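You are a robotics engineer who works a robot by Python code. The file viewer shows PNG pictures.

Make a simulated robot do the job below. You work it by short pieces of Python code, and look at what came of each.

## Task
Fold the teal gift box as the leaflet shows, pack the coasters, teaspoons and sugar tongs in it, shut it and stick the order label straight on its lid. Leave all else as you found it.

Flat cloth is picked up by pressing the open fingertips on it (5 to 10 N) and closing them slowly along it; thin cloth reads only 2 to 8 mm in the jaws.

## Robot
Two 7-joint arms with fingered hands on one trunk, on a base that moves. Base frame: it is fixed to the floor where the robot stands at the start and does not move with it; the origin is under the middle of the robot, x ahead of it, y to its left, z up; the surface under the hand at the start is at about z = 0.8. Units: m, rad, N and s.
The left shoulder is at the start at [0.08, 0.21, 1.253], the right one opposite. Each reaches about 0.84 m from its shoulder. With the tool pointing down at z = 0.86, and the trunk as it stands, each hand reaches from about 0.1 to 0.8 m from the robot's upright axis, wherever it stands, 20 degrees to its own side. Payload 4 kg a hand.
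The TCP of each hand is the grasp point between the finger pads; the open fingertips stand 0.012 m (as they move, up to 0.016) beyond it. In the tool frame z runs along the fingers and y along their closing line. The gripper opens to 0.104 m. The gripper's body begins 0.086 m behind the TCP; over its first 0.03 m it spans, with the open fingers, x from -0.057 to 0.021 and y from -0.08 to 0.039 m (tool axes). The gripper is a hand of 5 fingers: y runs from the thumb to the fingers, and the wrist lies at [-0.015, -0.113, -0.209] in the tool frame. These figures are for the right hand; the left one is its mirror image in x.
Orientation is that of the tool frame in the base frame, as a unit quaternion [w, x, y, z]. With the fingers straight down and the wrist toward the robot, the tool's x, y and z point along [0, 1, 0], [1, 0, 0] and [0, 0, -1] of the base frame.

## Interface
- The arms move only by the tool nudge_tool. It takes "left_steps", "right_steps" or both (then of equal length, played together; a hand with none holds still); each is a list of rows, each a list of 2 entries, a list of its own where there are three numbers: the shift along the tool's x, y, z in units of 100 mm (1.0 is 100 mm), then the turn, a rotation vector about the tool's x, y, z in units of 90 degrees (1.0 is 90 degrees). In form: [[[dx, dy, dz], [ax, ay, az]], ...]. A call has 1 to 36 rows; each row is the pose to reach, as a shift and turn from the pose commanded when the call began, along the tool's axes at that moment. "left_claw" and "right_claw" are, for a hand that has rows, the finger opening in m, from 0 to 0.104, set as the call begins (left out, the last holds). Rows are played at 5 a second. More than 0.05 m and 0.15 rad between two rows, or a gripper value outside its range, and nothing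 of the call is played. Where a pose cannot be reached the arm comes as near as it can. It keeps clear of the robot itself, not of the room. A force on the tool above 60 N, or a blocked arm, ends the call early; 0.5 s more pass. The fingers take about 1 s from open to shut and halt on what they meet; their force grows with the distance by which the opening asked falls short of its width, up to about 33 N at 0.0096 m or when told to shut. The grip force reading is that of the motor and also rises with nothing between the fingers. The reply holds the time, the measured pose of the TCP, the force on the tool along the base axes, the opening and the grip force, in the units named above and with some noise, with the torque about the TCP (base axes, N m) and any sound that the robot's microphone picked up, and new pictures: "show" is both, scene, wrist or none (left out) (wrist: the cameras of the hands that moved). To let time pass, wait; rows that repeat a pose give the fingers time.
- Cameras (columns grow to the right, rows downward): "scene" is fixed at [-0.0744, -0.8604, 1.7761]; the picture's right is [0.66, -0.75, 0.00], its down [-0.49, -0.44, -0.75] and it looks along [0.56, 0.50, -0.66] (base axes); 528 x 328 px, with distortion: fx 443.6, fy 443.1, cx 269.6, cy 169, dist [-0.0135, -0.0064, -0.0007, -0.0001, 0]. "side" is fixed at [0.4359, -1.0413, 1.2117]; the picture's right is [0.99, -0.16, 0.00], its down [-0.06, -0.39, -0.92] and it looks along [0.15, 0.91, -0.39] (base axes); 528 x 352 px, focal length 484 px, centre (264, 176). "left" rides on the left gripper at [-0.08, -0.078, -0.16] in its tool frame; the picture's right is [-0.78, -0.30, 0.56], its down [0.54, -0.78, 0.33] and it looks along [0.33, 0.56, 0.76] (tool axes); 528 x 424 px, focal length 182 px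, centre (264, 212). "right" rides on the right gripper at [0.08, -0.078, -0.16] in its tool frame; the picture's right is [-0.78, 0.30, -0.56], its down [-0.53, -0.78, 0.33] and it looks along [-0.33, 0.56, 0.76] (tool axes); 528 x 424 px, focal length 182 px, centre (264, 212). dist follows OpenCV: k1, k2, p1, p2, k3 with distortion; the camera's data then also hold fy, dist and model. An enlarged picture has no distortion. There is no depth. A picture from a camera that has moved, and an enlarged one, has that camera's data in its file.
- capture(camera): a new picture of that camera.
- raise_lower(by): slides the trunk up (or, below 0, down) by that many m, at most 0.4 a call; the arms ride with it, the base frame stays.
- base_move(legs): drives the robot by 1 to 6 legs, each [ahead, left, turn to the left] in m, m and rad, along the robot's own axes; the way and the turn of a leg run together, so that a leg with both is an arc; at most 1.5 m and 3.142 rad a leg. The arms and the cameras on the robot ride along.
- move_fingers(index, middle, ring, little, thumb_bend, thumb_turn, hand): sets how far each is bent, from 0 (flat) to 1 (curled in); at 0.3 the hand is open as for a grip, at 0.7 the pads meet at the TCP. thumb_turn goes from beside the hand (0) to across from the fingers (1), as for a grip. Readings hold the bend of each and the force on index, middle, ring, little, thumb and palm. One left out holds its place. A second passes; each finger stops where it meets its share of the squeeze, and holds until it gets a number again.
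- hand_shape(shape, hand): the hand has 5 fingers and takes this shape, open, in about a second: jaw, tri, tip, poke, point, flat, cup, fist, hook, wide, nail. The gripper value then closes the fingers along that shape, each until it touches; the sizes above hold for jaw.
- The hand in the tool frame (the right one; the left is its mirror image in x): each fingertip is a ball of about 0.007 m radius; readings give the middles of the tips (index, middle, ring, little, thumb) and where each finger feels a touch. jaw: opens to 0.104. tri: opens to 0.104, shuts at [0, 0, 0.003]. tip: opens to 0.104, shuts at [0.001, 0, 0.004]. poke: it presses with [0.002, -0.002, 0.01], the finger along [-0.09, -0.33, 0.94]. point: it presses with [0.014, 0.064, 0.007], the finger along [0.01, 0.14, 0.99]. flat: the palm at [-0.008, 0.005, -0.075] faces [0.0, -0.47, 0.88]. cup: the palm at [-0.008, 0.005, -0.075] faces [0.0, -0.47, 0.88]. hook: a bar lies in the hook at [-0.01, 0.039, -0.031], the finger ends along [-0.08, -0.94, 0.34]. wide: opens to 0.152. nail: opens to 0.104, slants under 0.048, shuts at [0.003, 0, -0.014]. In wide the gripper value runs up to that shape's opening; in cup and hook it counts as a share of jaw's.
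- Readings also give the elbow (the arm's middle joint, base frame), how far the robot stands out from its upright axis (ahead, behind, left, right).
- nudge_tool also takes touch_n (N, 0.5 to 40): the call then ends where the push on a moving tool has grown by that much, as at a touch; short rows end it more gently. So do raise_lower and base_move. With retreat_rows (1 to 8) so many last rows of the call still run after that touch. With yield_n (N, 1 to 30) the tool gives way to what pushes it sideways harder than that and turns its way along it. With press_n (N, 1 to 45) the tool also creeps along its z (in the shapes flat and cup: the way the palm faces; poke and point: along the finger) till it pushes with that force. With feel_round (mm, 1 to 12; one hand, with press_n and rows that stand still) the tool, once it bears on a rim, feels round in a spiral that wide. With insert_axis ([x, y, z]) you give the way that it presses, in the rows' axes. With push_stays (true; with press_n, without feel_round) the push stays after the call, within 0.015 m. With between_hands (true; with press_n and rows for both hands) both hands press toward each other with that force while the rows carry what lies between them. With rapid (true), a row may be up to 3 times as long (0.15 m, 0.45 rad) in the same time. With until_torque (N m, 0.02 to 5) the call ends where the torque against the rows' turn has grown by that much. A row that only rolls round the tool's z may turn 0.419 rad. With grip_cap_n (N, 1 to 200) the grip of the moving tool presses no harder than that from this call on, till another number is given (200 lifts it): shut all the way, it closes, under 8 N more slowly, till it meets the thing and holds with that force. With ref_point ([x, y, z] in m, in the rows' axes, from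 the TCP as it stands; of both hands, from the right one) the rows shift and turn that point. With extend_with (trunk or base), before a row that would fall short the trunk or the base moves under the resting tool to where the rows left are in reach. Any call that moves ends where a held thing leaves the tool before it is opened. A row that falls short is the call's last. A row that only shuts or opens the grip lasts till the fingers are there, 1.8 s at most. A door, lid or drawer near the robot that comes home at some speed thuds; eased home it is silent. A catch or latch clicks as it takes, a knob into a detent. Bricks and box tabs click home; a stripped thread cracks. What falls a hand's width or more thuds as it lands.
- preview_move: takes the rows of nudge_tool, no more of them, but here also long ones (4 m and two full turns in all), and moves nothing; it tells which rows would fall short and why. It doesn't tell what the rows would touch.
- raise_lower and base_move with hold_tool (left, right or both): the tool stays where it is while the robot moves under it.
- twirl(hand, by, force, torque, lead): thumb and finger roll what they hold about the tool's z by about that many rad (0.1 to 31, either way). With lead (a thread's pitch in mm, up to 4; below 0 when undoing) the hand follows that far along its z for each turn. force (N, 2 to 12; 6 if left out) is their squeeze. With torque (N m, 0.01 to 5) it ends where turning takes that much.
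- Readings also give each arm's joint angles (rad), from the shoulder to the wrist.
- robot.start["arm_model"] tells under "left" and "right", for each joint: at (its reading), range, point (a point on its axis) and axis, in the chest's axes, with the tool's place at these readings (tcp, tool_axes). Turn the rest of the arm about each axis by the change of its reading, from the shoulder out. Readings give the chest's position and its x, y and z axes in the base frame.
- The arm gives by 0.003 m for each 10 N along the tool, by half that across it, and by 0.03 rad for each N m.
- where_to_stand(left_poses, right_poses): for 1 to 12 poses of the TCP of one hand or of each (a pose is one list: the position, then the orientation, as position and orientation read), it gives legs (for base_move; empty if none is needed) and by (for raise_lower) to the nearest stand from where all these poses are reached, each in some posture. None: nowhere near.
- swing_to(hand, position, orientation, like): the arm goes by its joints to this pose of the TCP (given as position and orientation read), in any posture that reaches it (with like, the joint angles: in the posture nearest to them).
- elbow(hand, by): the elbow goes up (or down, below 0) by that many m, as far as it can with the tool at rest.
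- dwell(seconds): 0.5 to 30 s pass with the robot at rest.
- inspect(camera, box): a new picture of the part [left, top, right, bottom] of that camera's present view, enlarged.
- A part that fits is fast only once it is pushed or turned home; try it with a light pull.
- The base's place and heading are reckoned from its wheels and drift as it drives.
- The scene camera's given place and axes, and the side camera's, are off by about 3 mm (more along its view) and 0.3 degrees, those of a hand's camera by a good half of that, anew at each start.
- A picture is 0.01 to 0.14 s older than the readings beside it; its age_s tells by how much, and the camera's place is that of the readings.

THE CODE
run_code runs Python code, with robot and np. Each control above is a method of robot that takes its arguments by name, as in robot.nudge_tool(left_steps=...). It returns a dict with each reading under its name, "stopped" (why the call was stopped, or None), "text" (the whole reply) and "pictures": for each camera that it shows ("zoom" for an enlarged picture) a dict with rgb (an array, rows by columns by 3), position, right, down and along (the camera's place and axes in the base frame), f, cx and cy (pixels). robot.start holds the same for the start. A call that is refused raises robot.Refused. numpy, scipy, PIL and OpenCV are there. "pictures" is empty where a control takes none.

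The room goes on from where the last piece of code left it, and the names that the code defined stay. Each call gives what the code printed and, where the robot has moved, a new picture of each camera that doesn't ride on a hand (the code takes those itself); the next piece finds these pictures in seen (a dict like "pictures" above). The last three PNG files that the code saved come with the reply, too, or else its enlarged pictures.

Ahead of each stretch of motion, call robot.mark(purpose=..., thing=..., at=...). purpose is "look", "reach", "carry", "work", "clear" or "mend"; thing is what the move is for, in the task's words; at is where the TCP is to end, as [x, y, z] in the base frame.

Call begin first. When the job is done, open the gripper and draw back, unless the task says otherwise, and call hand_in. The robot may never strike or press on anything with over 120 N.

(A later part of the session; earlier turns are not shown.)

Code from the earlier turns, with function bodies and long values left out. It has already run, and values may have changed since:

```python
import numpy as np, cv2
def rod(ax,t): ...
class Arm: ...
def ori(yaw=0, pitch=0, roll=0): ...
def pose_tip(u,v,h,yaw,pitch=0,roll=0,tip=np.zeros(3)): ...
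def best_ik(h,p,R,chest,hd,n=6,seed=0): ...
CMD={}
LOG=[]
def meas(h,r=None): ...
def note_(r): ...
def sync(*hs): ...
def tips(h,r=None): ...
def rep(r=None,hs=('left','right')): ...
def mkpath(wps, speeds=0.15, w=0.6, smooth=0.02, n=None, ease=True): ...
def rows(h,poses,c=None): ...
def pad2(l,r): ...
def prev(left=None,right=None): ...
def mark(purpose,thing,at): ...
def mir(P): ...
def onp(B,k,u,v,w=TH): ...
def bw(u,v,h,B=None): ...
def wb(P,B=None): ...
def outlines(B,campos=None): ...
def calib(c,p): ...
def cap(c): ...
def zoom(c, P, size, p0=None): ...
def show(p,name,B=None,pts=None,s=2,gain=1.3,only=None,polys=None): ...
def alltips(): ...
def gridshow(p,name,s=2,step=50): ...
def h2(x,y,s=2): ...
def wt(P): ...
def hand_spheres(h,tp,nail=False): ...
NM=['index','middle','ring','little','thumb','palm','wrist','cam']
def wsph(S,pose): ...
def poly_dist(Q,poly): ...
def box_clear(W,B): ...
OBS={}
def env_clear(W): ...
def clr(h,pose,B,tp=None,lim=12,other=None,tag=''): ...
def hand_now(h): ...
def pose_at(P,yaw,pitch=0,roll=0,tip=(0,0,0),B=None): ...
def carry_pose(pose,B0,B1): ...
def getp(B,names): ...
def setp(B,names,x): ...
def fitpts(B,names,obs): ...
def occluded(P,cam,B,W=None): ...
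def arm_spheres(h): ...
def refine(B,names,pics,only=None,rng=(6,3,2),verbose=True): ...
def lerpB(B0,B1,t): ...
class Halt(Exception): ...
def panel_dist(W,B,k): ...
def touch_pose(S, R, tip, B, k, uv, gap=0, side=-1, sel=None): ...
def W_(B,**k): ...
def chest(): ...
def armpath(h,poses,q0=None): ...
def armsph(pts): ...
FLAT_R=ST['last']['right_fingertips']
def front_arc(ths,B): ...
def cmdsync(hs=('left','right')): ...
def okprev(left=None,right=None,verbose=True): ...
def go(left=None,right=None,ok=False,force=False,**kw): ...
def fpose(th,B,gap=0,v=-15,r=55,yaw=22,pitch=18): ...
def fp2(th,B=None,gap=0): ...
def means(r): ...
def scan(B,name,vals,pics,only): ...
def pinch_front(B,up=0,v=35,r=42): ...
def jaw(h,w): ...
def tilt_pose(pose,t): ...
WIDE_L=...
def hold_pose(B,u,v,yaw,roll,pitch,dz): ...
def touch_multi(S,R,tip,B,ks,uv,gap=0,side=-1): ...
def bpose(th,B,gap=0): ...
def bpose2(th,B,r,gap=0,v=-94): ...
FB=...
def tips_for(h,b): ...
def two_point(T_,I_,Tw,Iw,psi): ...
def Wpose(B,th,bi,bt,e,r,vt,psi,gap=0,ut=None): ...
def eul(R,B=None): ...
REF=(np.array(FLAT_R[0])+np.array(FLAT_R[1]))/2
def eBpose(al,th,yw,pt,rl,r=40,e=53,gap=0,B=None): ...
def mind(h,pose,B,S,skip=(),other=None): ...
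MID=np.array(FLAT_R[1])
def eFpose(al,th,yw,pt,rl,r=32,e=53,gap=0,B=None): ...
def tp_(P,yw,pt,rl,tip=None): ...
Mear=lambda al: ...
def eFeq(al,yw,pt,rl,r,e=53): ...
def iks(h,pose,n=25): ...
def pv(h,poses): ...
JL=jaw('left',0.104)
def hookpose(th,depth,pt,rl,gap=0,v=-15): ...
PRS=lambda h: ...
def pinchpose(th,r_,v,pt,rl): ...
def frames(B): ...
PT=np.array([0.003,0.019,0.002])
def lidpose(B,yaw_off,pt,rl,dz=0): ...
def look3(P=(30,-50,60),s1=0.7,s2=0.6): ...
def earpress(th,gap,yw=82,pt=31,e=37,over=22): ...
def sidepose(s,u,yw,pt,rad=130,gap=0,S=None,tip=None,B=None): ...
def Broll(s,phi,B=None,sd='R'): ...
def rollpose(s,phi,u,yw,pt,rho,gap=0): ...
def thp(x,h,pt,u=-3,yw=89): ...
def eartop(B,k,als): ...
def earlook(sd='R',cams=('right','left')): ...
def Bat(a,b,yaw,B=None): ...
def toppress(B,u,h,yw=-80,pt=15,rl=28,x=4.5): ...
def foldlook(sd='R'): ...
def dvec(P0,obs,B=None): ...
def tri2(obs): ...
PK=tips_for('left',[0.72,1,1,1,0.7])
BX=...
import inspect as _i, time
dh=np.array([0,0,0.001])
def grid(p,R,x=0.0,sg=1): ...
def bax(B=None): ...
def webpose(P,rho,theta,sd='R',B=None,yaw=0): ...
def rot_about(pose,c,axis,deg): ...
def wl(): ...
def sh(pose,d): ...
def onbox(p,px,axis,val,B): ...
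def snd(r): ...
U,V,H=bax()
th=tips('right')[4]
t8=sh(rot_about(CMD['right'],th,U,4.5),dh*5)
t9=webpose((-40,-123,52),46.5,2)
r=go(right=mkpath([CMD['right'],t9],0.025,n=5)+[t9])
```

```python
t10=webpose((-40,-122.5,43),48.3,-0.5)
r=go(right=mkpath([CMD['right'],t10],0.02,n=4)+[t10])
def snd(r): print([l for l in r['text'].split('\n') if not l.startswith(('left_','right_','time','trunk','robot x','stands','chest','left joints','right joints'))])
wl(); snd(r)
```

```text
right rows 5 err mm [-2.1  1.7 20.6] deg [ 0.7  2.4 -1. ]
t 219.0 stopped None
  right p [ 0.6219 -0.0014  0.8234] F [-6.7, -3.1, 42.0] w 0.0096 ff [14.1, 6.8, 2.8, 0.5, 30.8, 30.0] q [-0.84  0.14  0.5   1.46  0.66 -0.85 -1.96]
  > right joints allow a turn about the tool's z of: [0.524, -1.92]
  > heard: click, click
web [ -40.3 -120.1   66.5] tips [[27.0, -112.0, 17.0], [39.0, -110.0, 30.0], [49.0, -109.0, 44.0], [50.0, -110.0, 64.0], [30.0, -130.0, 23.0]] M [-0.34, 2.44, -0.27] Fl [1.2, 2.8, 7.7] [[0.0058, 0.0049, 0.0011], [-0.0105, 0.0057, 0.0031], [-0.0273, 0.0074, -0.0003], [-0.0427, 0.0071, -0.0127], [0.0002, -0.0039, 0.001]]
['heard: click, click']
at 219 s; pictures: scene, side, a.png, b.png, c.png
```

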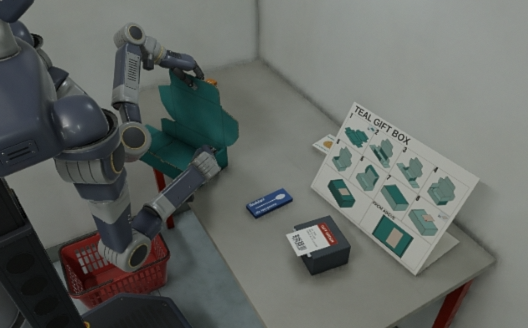

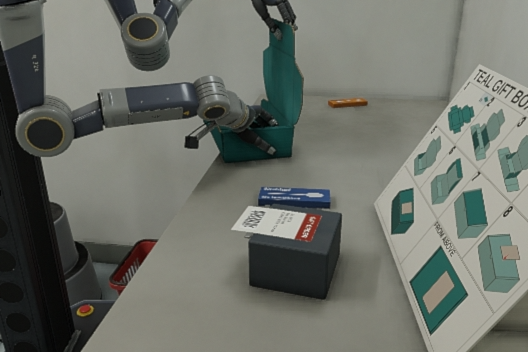

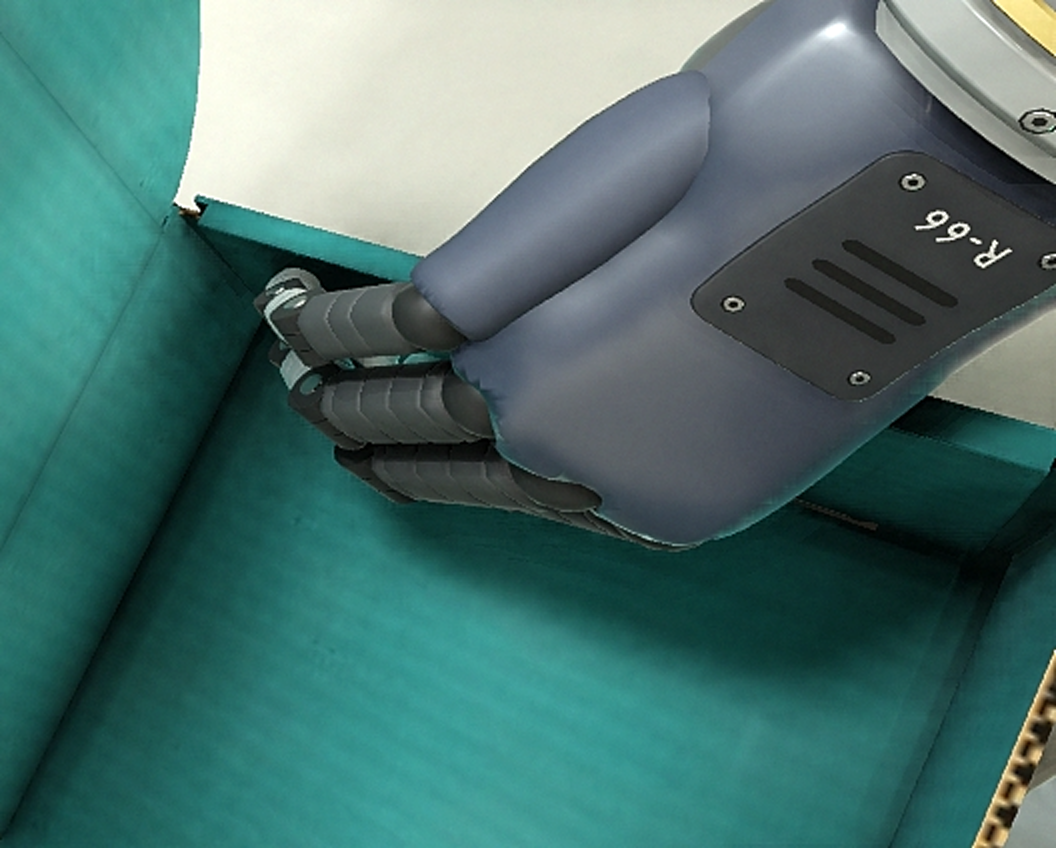

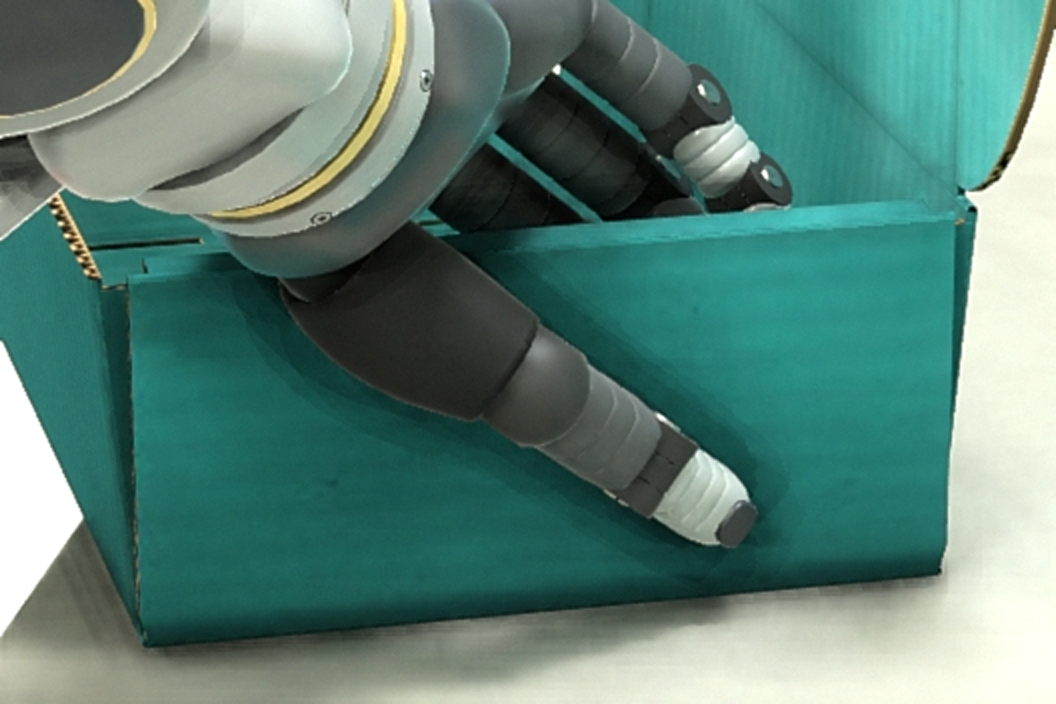

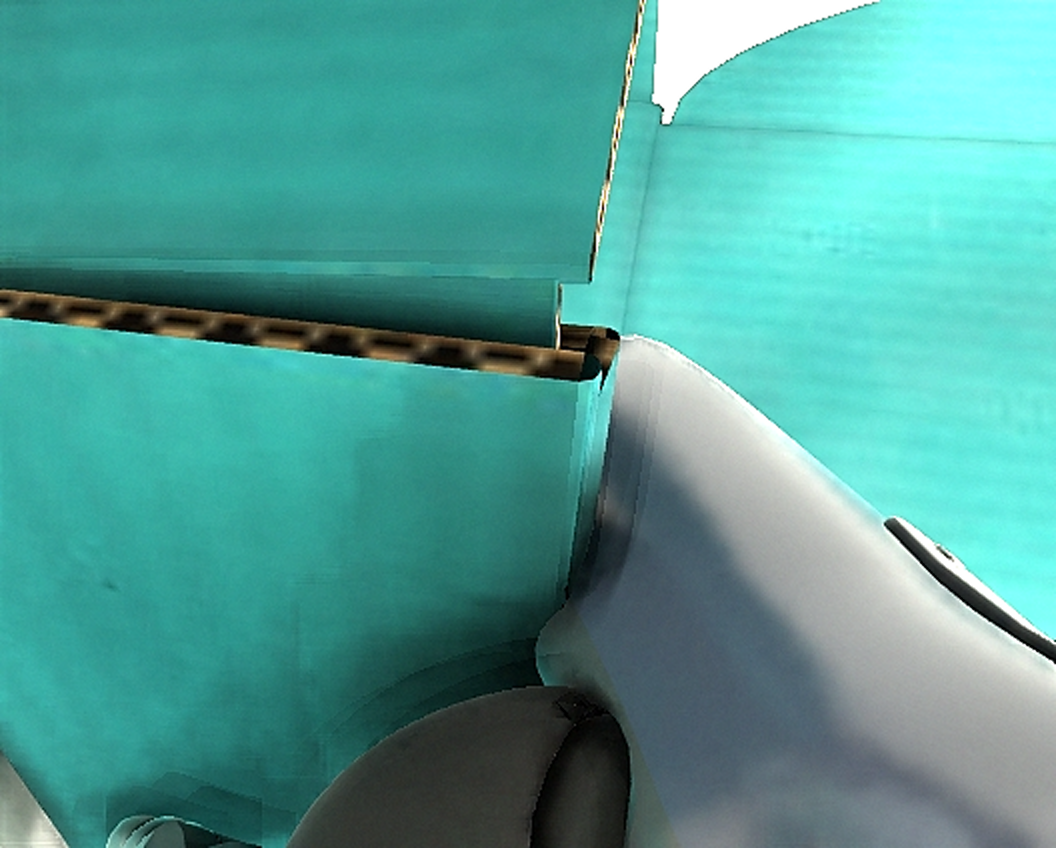

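```python
from scipy.spatial.transform import Rotation as Rot
def q2R(q): return Rot.from_quat([q[1],q[2],q[3],q[0]]).as_matrix()
for i,e in enumerate(LOG):
    if not isinstance(e,dict) or 'right_position' not in e: continue
    if e['time']<95: continue
    R=q2R(e['right_orientation']); 
    print(i,e['time'],np.round(e['right_position'],3).tolist(),np.round(eul(R,W_(BX,yaw=0))).tolist(),e.get('right_shape'),e['right_grip_width'],e['right_finger forces'],e['right_ft_force'],'|L',np.round(e['left_position'],3).tolist(),e.get('left_shape'))
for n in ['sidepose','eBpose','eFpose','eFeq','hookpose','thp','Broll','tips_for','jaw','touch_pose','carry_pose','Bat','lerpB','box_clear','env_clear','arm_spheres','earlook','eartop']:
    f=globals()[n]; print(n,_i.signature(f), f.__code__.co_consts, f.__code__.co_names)
```

```text
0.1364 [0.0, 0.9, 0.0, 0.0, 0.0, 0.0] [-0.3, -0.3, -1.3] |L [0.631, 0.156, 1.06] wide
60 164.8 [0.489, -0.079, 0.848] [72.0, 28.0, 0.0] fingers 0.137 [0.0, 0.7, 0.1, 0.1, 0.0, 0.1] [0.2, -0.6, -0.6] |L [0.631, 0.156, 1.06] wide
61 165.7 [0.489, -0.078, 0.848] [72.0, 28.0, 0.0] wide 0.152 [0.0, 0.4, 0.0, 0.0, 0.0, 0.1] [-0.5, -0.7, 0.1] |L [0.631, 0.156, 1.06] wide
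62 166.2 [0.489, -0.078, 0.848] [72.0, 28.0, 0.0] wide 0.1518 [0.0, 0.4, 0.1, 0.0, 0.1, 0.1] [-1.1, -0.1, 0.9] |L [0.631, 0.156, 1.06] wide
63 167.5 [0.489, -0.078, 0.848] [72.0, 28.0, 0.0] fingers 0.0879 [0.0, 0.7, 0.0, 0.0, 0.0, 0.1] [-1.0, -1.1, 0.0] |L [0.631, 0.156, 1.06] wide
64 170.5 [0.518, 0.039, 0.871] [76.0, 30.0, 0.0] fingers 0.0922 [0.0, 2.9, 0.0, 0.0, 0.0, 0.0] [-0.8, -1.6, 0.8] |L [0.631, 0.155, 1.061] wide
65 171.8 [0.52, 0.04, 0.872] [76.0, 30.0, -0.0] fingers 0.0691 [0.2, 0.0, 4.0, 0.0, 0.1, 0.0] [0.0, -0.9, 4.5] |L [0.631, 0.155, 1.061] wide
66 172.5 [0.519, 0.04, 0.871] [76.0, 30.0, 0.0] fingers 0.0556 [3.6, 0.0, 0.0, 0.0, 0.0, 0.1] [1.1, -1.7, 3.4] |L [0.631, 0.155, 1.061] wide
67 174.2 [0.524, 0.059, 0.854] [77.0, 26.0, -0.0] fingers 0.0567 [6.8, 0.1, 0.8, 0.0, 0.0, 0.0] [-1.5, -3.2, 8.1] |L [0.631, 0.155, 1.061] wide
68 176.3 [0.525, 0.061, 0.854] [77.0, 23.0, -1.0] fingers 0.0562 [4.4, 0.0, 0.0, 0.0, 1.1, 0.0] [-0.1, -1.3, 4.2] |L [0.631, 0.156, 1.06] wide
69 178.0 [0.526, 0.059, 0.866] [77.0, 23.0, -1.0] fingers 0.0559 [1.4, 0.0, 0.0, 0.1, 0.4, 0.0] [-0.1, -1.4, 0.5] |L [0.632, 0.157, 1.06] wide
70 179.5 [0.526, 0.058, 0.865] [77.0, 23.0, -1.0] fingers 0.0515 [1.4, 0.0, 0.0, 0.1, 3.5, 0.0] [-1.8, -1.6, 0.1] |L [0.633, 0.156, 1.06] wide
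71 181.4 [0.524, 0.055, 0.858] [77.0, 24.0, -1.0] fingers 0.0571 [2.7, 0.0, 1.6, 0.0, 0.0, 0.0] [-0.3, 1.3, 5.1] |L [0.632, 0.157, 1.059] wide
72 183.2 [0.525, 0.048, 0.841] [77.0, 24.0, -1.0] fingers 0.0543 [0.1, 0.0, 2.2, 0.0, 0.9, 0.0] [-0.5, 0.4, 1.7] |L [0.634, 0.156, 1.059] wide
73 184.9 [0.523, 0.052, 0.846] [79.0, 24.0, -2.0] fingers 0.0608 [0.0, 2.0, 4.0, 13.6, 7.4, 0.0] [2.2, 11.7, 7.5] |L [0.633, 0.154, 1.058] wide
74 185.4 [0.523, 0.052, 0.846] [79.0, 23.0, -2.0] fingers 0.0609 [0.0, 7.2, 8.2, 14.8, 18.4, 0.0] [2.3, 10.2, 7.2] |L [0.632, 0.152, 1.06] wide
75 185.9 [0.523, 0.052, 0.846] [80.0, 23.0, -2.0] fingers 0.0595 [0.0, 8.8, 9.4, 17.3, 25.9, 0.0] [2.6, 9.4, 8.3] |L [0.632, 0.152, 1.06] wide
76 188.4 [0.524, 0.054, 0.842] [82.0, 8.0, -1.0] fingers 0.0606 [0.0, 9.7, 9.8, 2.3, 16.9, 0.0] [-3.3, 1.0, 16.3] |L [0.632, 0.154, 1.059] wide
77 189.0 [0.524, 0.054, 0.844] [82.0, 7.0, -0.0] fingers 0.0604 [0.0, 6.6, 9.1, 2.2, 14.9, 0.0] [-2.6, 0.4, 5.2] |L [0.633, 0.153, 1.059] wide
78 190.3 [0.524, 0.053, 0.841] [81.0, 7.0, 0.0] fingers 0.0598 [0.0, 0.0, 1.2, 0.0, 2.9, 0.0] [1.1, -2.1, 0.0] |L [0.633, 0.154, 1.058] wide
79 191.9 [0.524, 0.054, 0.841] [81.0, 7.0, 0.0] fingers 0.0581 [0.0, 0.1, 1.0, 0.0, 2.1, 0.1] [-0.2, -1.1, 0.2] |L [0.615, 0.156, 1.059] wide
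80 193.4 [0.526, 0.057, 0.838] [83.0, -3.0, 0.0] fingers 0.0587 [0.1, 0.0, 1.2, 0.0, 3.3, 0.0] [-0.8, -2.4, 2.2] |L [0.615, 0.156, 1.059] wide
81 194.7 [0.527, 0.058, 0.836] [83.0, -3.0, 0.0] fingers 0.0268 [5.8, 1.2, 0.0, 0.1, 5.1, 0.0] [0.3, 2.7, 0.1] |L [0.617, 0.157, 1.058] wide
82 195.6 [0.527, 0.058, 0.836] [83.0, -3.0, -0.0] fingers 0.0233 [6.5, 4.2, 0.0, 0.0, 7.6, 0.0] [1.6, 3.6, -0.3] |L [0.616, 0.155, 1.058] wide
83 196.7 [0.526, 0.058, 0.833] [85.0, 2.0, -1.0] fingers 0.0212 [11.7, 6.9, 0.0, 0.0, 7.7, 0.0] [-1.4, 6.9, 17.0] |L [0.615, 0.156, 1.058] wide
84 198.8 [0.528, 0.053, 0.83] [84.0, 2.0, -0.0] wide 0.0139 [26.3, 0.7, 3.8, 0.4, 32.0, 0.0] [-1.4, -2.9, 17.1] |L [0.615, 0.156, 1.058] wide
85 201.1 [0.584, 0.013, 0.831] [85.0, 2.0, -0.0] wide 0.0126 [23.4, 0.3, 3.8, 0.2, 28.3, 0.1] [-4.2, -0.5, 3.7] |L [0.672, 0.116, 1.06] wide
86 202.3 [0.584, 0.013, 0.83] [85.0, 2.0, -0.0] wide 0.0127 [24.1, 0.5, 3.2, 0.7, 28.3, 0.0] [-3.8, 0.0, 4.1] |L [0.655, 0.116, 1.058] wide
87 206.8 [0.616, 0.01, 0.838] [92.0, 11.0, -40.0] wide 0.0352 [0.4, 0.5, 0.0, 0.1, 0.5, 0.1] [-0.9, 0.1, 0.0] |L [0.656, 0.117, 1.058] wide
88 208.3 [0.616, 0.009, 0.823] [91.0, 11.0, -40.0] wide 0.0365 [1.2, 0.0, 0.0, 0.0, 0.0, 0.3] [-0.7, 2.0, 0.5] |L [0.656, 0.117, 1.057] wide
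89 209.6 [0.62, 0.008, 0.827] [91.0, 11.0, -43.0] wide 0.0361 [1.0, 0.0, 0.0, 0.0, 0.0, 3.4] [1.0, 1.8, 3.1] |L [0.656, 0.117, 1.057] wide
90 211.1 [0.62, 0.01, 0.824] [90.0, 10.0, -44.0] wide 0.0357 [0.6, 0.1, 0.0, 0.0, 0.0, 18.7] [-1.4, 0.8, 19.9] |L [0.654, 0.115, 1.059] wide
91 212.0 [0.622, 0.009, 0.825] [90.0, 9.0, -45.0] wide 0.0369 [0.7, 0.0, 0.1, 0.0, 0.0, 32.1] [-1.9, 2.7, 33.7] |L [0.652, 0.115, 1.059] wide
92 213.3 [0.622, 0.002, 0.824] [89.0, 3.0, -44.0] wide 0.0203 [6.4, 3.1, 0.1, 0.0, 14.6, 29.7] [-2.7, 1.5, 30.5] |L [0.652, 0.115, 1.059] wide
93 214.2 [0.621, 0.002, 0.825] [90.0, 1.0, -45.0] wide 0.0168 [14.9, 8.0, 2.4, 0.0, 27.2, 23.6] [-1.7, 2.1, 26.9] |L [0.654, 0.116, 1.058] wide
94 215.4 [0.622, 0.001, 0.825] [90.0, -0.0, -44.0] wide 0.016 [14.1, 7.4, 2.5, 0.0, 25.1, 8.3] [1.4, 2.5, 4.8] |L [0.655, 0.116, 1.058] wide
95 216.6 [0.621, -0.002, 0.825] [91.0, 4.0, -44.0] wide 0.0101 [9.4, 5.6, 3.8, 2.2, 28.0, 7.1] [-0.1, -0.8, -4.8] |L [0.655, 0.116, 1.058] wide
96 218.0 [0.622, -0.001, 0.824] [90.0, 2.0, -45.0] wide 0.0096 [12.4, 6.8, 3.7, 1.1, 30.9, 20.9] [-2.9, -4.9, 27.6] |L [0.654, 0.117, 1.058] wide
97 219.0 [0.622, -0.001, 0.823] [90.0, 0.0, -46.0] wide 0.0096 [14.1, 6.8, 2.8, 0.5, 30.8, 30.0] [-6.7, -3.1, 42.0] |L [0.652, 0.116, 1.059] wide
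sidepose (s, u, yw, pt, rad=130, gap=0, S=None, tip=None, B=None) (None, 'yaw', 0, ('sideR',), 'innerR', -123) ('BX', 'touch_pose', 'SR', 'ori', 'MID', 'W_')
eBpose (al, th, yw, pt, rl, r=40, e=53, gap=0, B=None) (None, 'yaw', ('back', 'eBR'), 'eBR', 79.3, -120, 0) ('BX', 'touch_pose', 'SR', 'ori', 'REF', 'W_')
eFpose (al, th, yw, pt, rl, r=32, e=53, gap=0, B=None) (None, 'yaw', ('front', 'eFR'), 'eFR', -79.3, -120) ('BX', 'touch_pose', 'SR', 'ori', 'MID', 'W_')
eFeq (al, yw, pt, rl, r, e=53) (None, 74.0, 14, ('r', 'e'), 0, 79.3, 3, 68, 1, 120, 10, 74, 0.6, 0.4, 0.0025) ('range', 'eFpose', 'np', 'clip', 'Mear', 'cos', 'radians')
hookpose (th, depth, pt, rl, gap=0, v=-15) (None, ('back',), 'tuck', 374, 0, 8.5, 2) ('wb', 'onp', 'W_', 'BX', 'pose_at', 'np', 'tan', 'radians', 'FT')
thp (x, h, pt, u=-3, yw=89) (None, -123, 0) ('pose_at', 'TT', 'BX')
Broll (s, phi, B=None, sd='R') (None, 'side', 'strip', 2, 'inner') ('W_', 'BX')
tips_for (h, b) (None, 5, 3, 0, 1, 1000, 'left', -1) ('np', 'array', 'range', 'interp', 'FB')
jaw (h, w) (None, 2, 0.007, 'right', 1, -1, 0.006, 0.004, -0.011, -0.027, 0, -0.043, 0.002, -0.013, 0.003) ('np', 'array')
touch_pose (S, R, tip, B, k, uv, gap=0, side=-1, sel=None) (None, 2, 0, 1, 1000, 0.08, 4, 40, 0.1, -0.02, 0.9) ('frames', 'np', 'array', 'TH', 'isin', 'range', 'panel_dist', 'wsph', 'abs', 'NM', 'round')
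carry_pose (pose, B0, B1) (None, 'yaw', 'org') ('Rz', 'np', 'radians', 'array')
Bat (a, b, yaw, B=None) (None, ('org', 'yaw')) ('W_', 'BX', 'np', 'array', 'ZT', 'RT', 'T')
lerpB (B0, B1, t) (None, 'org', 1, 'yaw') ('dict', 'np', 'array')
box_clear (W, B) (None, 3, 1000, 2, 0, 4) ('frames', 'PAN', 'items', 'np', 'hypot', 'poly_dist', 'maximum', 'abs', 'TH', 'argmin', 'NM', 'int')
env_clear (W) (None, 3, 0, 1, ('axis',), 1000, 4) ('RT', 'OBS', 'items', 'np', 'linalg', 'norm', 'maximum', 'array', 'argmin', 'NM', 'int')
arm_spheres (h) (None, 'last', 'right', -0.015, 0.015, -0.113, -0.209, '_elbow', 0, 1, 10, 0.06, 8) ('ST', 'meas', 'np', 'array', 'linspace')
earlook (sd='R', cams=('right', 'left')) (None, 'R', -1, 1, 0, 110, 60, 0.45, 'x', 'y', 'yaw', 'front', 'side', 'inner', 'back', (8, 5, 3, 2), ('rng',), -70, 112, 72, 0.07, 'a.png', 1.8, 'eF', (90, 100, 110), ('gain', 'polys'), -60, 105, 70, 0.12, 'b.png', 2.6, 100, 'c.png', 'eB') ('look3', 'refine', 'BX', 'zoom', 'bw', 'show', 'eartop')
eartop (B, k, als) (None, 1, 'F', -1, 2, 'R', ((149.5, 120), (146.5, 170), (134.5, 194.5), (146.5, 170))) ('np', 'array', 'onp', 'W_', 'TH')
at 219 s; pictures: none, as the robot has not moved
```

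```python
for i,e in enumerate(LOG):
    if not isinstance(e,dict) or 'right_position' not in e: continue
    if i<36 or i>60: continue
    R=q2R(e['right_orientation']); 
    print(i,e['time'],np.round(e['right_position'],3).tolist(),np.round(eul(R,W_(BX,yaw=0))).tolist(),e.get('right_shape'),e['right_grip_width'],e['right_finger forces'],e['right_ft_force'],e['right_bend'])
np.set_printoptions(suppress=True,linewidth=200)
print('FLAT_R',np.round(FLAT_R,4)); print('MID',MID,'REF',REF); print('WIDE_L',WIDE_L); print('FB',FB if not isinstance(FB,np.ndarray) else np.round(FB,3)); print('PK',PK,'PT',PT,'JL',JL); print(NM); print(OBS)
```

```text
36 93.3 [0.69, -0.018, 0.762] [72.0, 19.0, 0.0] flat 0.0001 [0.0, 0.0, 0.0, 0.0, 0.0, 0.5] [0.6, -0.2, -0.8] [0.01, 0.0, 0.0, 0.0, 0.7, 0.0]
37 98.6 [0.689, -0.019, 0.762] [72.0, 19.0, 0.0] flat 0.0001 [1.0, 0.0, 0.0, 0.0, 1.3, 3.4] [0.7, -1.0, -5.6] [0.01, 0.0, 0.0, 0.0, 0.32, 0.0]
38 101.8 [0.656, 0.017, 0.802] [80.0, 15.0, 4.0] flat 0.0001 [0.1, 0.1, 0.1, 0.0, 3.6, 0.1] [4.2, 0.7, 0.7] [0.0, 0.0, 0.0, 0.0, 0.7, 0.0]
39 103.6 [0.628, 0.025, 0.79] [79.0, 15.0, 5.0] flat 0.0001 [0.1, 0.0, 0.0, 0.1, 3.0, 0.0] [0.6, -1.5, 1.8] [0.0, 0.0, 0.0, 0.0, 0.71, 0.0]
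40 106.1 [0.69, 0.001, 0.777] [74.0, 18.0, 0.0] flat 0.0001 [0.0, 0.0, 0.0, 0.0, 0.8, 0.0] [0.5, -0.5, -0.9] [0.0, 0.0, 0.0, 0.0, 0.32, 0.0]
41 110.8 [0.626, -0.01, 0.794] [70.0, 8.0, -17.0] flat 0.096 [0.0, 1.6, 0.0, 0.0, 0.1, 0.1] [-0.1, -1.2, 1.1] [0.0, 0.0, 0.0, 0.0, 0.7, 0.0]
42 115.4 [0.315, 0.017, 0.792] [39.0, 10.0, 27.0] flat 0.096 [0.0, 0.0, 0.0, 0.0, 0.1, 0.1] [0.3, 0.6, -1.0] [0.0, 0.01, 0.0, 0.0, 0.7, 0.0]
43 119.3 [0.43, 0.051, 0.826] [68.0, -3.0, 16.0] flat 0.0001 [0.9, 0.0, 0.1, 0.0, 0.0, 0.0] [1.5, 0.6, 0.4] [0.0, 0.0, 0.01, 0.0, 0.7, 0.0]
44 125.0 [0.334, -0.107, 0.711] [34.0, 30.0, -0.0] flat 0.0959 [0.1, 0.0, 0.0, 0.0, 0.0, 0.0] [0.0, 0.3, 0.3] [0.01, 0.0, 0.01, 0.0, 0.7, 0.0]
45 128.3 [0.487, -0.037, 0.758] [55.0, 16.0, 0.0] flat 0.0959 [1.0, 1.6, 0.5, 0.0, 0.0, 0.1] [-0.7, 0.0, 2.2] [0.01, 0.0, 0.0, 0.0, 0.7, 0.0]
46 132.9 [0.488, -0.035, 0.757] [56.0, 18.0, 0.0] flat 0.0959 [1.2, 6.2, 0.5, 0.1, 0.0, 0.0] [-0.8, 0.6, 8.0] [0.0, 0.0, 0.01, 0.0, 0.7, 0.0]
47 135.0 [0.489, -0.036, 0.757] [56.0, 18.0, -0.0] flat 0.0959 [0.9, 6.2, 0.2, 0.1, 0.0, 0.0] [-0.8, 0.7, 6.9] [0.0, 0.0, 0.0, 0.0, 0.7, 0.0]
48 139.8 [0.488, -0.036, 0.758] [55.0, 18.0, -0.0] flat 0.0 [0.0, 8.8, 0.0, 0.0, 0.0, 0.0] [-1.0, -2.8, 8.7] [0.0, 0.01, 0.0, 0.0, 0.7, 0.0]
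49 142.6 [0.488, -0.036, 0.755] [55.0, 18.0, -0.0] flat 0.0961 [1.4, 3.9, 1.3, 0.0, 0.0, 0.1] [0.2, -1.4, 6.8] [0.0, 0.0, 0.0, 0.0, 0.7, 0.0]
50 145.3 [0.487, -0.036, 0.756] [56.0, 18.0, -0.0] flat 0.0001 [1.4, 3.3, 1.7, 0.0, 0.0, 0.0] [-0.1, -0.9, 6.2] [0.0, 0.0, 0.0, 0.0, 0.7, 0.0]
51 149.6 [0.46, 0.025, 0.803] [69.0, 32.0, 12.0] flat 0.0959 [0.1, 0.0, 5.7, 0.0, 0.0, 0.0] [2.5, -0.5, 4.5] [0.0, 0.0, 0.0, 0.0, 0.7, 0.0]
52 153.4 [0.365, -0.082, 0.714] [24.0, 30.0, 0.0] flat 0.0001 [0.0, 0.1, 0.1, 0.2, 0.0, 0.0] [-0.4, -0.5, 0.6] [0.0, 0.0, 0.0, 0.0, 0.7, 0.0]
53 157.4 [0.489, -0.078, 0.848] [72.0, 28.0, 0.0] flat 0.0001 [0.0, 1.0, 0.0, 0.0, 0.0, 0.0] [-0.7, -0.3, -1.1] [0.0, 0.0, 0.0, 0.0, 0.7, 0.0]
54 158.7 [0.489, -0.079, 0.848] [72.0, 28.0, 0.0] fingers 0.101 [0.0, 0.9, 0.0, 0.0, 0.0, 0.0] [0.4, -0.7, 0.3] [0.0, 0.0, 0.0, 0.0, 0.73, 0.26]
55 159.7 [0.489, -0.079, 0.848] [72.0, 28.0, 0.0] fingers 0.1023 [0.0, 0.8, 0.1, 0.0, 0.0, 0.1] [0.1, -0.8, -1.2] [0.0, 0.0, 0.0, 0.0, 0.79, 0.29]
56 160.7 [0.489, -0.079, 0.848] [72.0, 28.0, 0.0] fingers 0.1027 [0.0, 0.8, 0.0, 0.1, 0.0, 0.1] [0.7, 0.5, -0.8] [0.0, 0.0, 0.0, 0.0, 0.79, 0.3]
57 161.7 [0.489, -0.079, 0.848] [72.0, 28.0, 0.0] fingers 0.1026 [0.0, 0.8, 0.0, 0.1, 0.0, 0.0] [-0.5, 0.1, -0.5] [0.0, 0.0, 0.0, 0.0, 0.8, 0.3]
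58 163.0 [0.489, -0.079, 0.848] [72.0, 28.0, 0.0] fingers 0.1026 [0.1, 0.8, 0.1, 0.0, 0.0, 0.1] [-0.1, -1.0, -0.1] [0.0, 0.0, 0.0, 0.0, 0.79, 0.3]
59 164.3 [0.489, -0.079, 0.848] [72.0, 28.0, 0.0] fingers 0.1364 [0.0, 0.9, 0.0, 0.0, 0.0, 0.0] [-0.3, -0.3, -1.3] [0.0, 0.0, 0.0, 0.0, 0.34, 0.36]
60 164.8 [0.489, -0.079, 0.848] [72.0, 28.0, 0.0] fingers 0.137 [0.0, 0.7, 0.1, 0.1, 0.0, 0.1] [0.2, -0.6, -0.6] [0.0, 0.0, 0.0, 0.0, 0.18, 0.62]
FLAT_R [[ 0.0113  0.0937 -0.0213]
 [-0.0108  0.1059 -0.0188]
 [-0.0331  0.0976 -0.0237]
 [-0.0549  0.0765 -0.0358]
 [ 0.0399  0.0569 -0.0475]]
MID [-0.0108  0.1059 -0.0188] REF [ 0.00025  0.0998  -0.02005]
WIDE_L [[-0.0059, 0.0824, -0.0145], [0.0109, 0.0835, -0.0126], [0.0274, 0.0839, -0.017], [0.046, 0.0776, -0.0379], [-0.0001, -0.0835, -0.0159]]
FB {0: ([0, 0.16, 0.3, 0.41, 0.7, 1.0], [(12.7, 94, -20.5), (6, 82, -14), (6, 58.4, 3), (5.7, 44.4, 3.5), (6, 7, 4), (6, -8, -35)]), 1: ([0, 0.05, 0.16, 0.3, 0.41, 0.7, 1.0], [(-10.8, 106, -19), (-11, 100.7, -13), (-11, 83, -12.6), (-10.6, 59, 4), (-11, 43.8, 3.9), (-11, 7, 4), (-11, -8, -35)]), 2: ([0, 0.16, 0.3, 0.41, 0.7, 1.0], [(-33, 97.6, -23.7), (-27.5, 82, -15), (-28, 60, 0), (-27, 45, 0), (-27, 8, 0), (-27, -10, -38)]), 3: ([0, 0.3, 0.41, 0.7, 1.0], [(-55, 76.5, -36), (-43.5, 57, -19), (-42.6, 46, -14), (-42, 10, -12), (-42, -12, -45)]), 4: ([0, 0.3, 0.41, 0.7], [(0, -83.5, -16), (0, -58.5, 2.5), (0, -45.8, 3), (0, -7.5, 3)])}
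PK [[-0.002   0.0003  0.0034]
 [ 0.011  -0.008  -0.035 ]
 [ 0.027  -0.01   -0.038 ]
 [ 0.042  -0.012  -0.045 ]
 [ 0.     -0.03   -0.02  ]] PT [0.003 0.019 0.002] JL [[-0.006  0.059  0.004]
 [ 0.011  0.059  0.004]
 [ 0.027  0.059  0.   ]
 [ 0.043  0.061 -0.013]
 [ 0.    -0.059  0.003]]
['index', 'middle', 'ring', 'little', 'thumb', 'palm', 'wrist', 'cam', 'arm']
{'table': ([np.float64(0.46141158310245917), -0.52, 0.765], [1.1, 0.81, 0.7996]), 'holder': ([0.6, -0.315, 0.8], [0.755, -0.183, 0.877]), 'spoons': ([0.595, -0.07, 0.8], [0.735, -0.005, 0.817]), 'wall': ([-1, 0.81, 0], [2, 0.9, 3]), 'leaflet': ([0.8, -0.46, 0.8], [1.1, -0.02, 1.1]), 'tongs': ([0.7, 0.66, 0.8], [0.84, 0.76, 0.82]), 'label': ([np.float64(0.6020572757190444), np.float64(-0.31389780505915765), np.float64(0.7966291977768445)], [np.float64(0.739375009555564), np.float64(-0.1841594414762792), np.float64(0.8800875392672721)])}
at 219 s; pictures: none, as the robot has not moved
```

```python
ps,pd,pr,pl=look3((0,-20,40),0.6,0.55)
BX.update(sideR=90,stripR=85,innerR=95,eFR=90,eBR=90)
B2=refine(W_(BX,yaw=4.5),['x','y','yaw','front','back','lid'],[ps,pd,pr,pl],only=['base','front','back','lid','dustR','dustL','sideR','sideL','innerL','eFL','eBL'],rng=(12,8,5,3,2))
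show(ps,'a.png',B2); show(pd,'b.png',B2); show(pl,'c.png',B2)
print(wt(B2['org']))
FLAT_L=FLAT_R*np.array([-1,1,1]); SLf=hand_spheres('left',FLAT_L)
print(type(SLf),np.shape(SLf)); W=wsph(SLf,meas('left')); print(W[:2]); print(box_clear(W,B2)); print(env_clear(W))
print(armpath('left',[meas('left')])); print(iks('left',meas('left'),n=6))
```

```text
refine {'x': 583.4, 'y': 117.2, 'yaw': 4.6, 'front': 86.4, 'back': 84.4, 'lid': 6.7} n 826 med 0.47
[0.51683767 0.29488941 0.7996    ]
<class 'numpy.ndarray'> (137, 5)
[[0.65936461 0.09438126 1.13945905 0.009      0.        ]
 [0.66375974 0.09174214 1.13798857 0.00888889 0.        ]]
{'base': (np.float64(290.6657889000297), 'index'), 'front': (np.float64(281.4832863308475), 'thumb'), 'back': (np.float64(219.37747291533094), 'index'), 'lid': (np.float64(74.99125305332844), 'index'), 'tuck': (np.float64(11.3868951222982), 'thumb'), 'dustL': (np.float64(133.13011104027237), 'palm'), 'eBL': (np.float64(271.1324618838607), 'little'), 'eFL': (np.float64(300.1688859671514), 'palm'), 'sideL': (np.float64(334.41186767441246), 'little'), 'stripL': (np.float64(365.82642134478164), 'palm'), 'innerL': (np.float64(368.4922266353891), 'palm'), 'dustR': (np.float64(90.90999068361648), 'index'), 'eBR': (np.float64(227.26004529244184), 'index'), 'eFR': (np.float64(265.3742314690602), 'thumb'), 'sideR': (np.float64(225.63795201682464), 'index'), 'stripR': (np.float64(223.89257847463836), 'index'), 'innerR': (np.float64(224.79742500578038), 'index')}
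{'table': (np.float64(288.40087868823616), 'index'), 'holder': (np.float64(497.3519727834904), 'thumb'), 'spoons': (np.float64(392.1812721745477), 'thumb'), 'wall': (np.float64(396.10203268675025), 'wrist'), 'leaflet': (np.float64(324.0865554784627), 'index'), 'tongs': (np.float64(418.6051848714431), 'little'), 'label': (np.float64(496.9413197119532), 'thumb')}
[(array([-0.80669699,  0.93128602,  1.13709775,  2.01056565, -0.309293  , -1.75161861, -0.98307828]), np.float64(1.4696210105647376e-07), array([[0.24188716, 0.22666991, 1.32536715],
       [0.24226309, 0.22666636, 1.25536769],
       [0.28272884, 0.16659558, 1.20193295],
       [0.35921434, 0.02041561, 1.07045741],
       [0.4026757 , 0.08296562, 1.1322605 ],
       [0.52827217, 0.19560516, 1.24690292],
       [0.57315049, 0.17165258, 1.19890461]]))]
[(np.float64(0.5448745960281562), array([ 0.97864913,  1.00011003, -1.19529666,  2.0207554 ,  0.78854597, -1.37450429,  0.35892693]), array([[0.24465564, 0.22531375, 1.32335893],
       [0.2448085 , 0.22526485, 1.25335899],
       [0.29749221, 0.27981101, 1.20488103],
       [0.40438692, 0.4170595 , 1.08555303],
       [0.43212584, 0.34173281, 1.14191863],
       [0.52823695, 0.19561606, 1.24687658],
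       [0.57314474, 0.17164946, 1.19891298]])), (np.float64(0.5445437695129778), array([-0.9401244 ,  1.56347299,  1.59682653,  2.02108623, -0.74668285, -1.43193524, -1.53652844]), array([[ 0.24465564,  0.22531375,  1.32335893],
       [ 0.24487338,  0.22536732,  1.25335917],
       [ 0.28452935,  0.14456869,  1.25283761],
       [ 0.35899338, -0.05281199,  1.25213827],
       [ 0.4025206 ,  0.03507413,  1.25069131],
       [ 0.52828205,  0.19561456,  1.24691952],
       [ 0.57314474,  0.17164946,  1.19891298]])), (np.float64(0.023015397029894302), array([ 0.31610966,  0.55342738, -0.29072189,  2.02061966, -2.75494723,  1.73168738,  2.9789546 ]), array([[0.24465564, 0.22531375, 1.32335893],
       [0.24480544, 0.22531292, 1.25335897],
       [0.29186877, 0.23199639, 1.17692959],
       [0.38480688, 0.25083544, 0.98848548],
       [0.41936585, 0.23325977, 1.07858438],
       [0.52828547, 0.19566873, 1.24689564],
       [0.57314474, 0.17164946, 1.19891298]]))]
at 219 s; pictures: a.png, b.png, c.png
```

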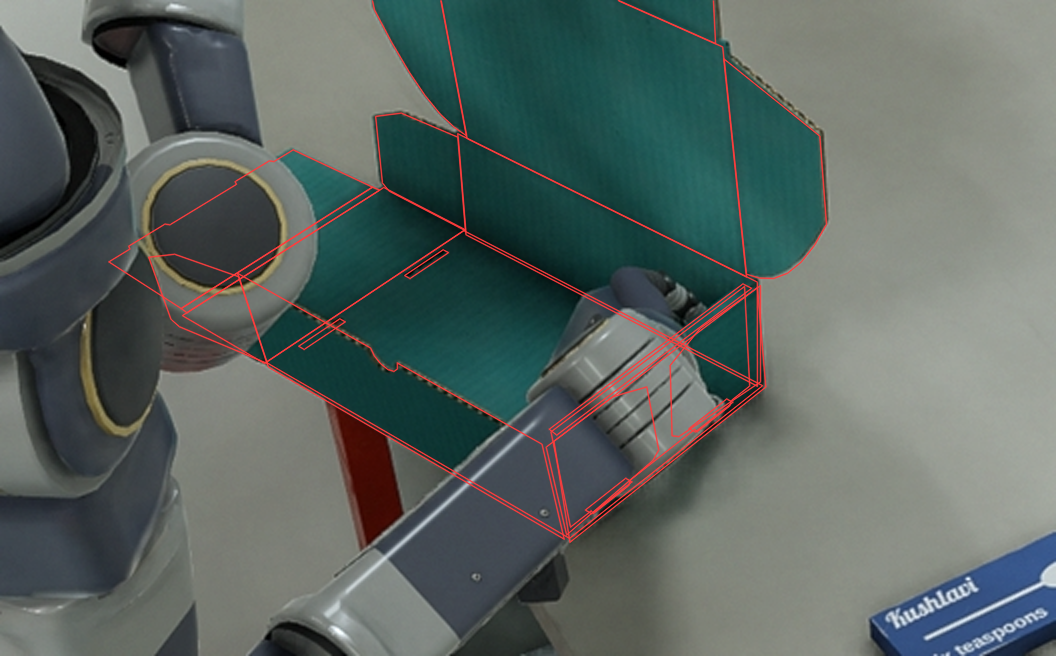

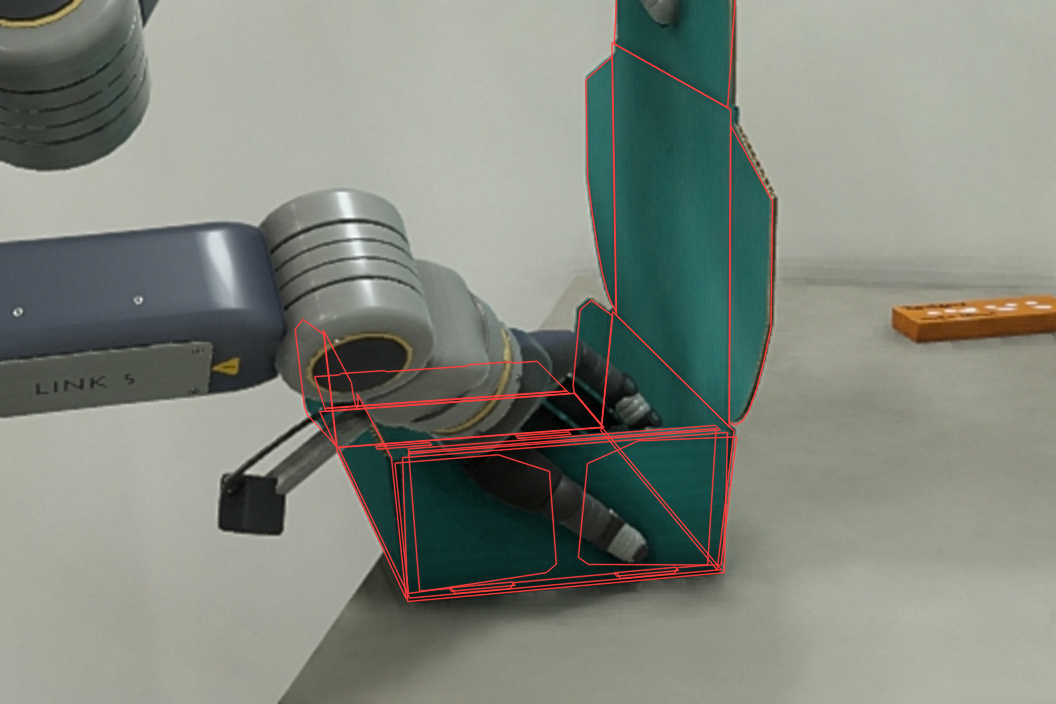

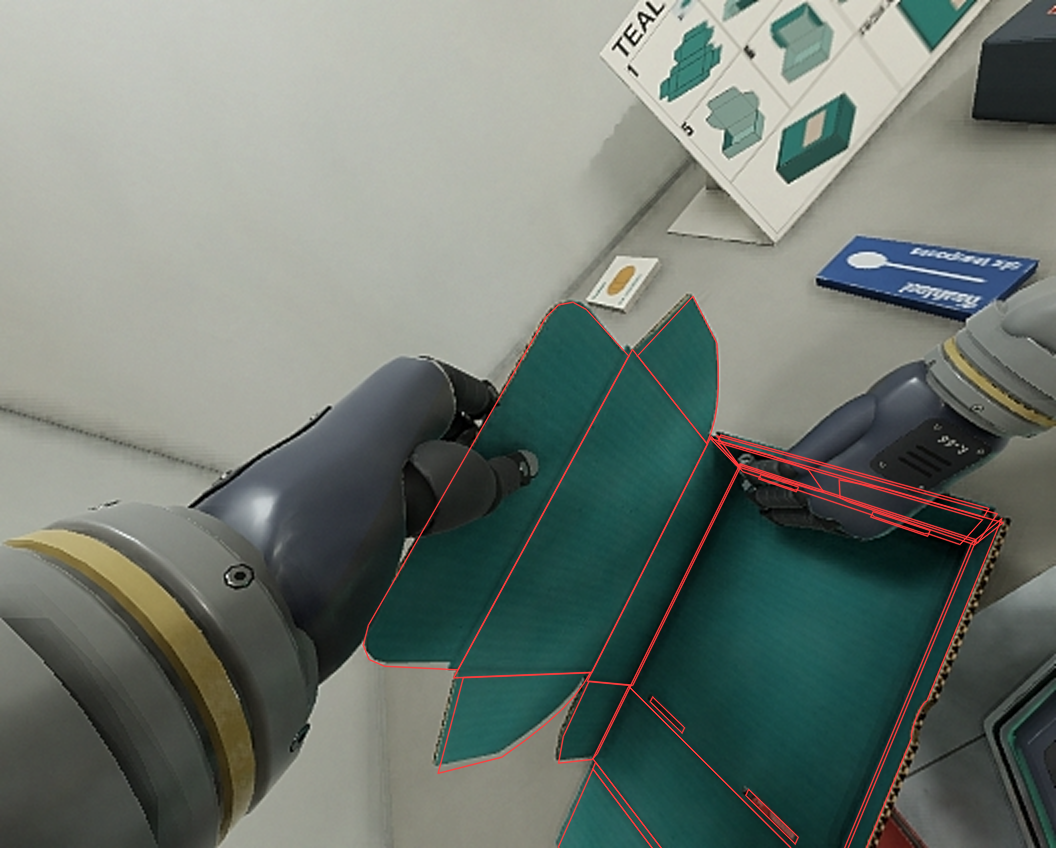

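```python
BX.update({k:B2[k] for k in ('org','yaw','front','back','lid')}); BX['back']=85.0; BX['lid']=5.9
cz1=zoom('left',np.array([0.98,-0.19,0.81]),0.25); cz2=zoom('scene',np.array([0.98,-0.19,0.81]),0.25); tz1=zoom('side',np.array([0.96,0.43,0.81]),0.25)
show(cz1,'a.png',None); show(cz2,'b.png',None); show(tz1,'c.png',None)
```

```text
at 219 s; pictures: a.png, b.png, c.png
```

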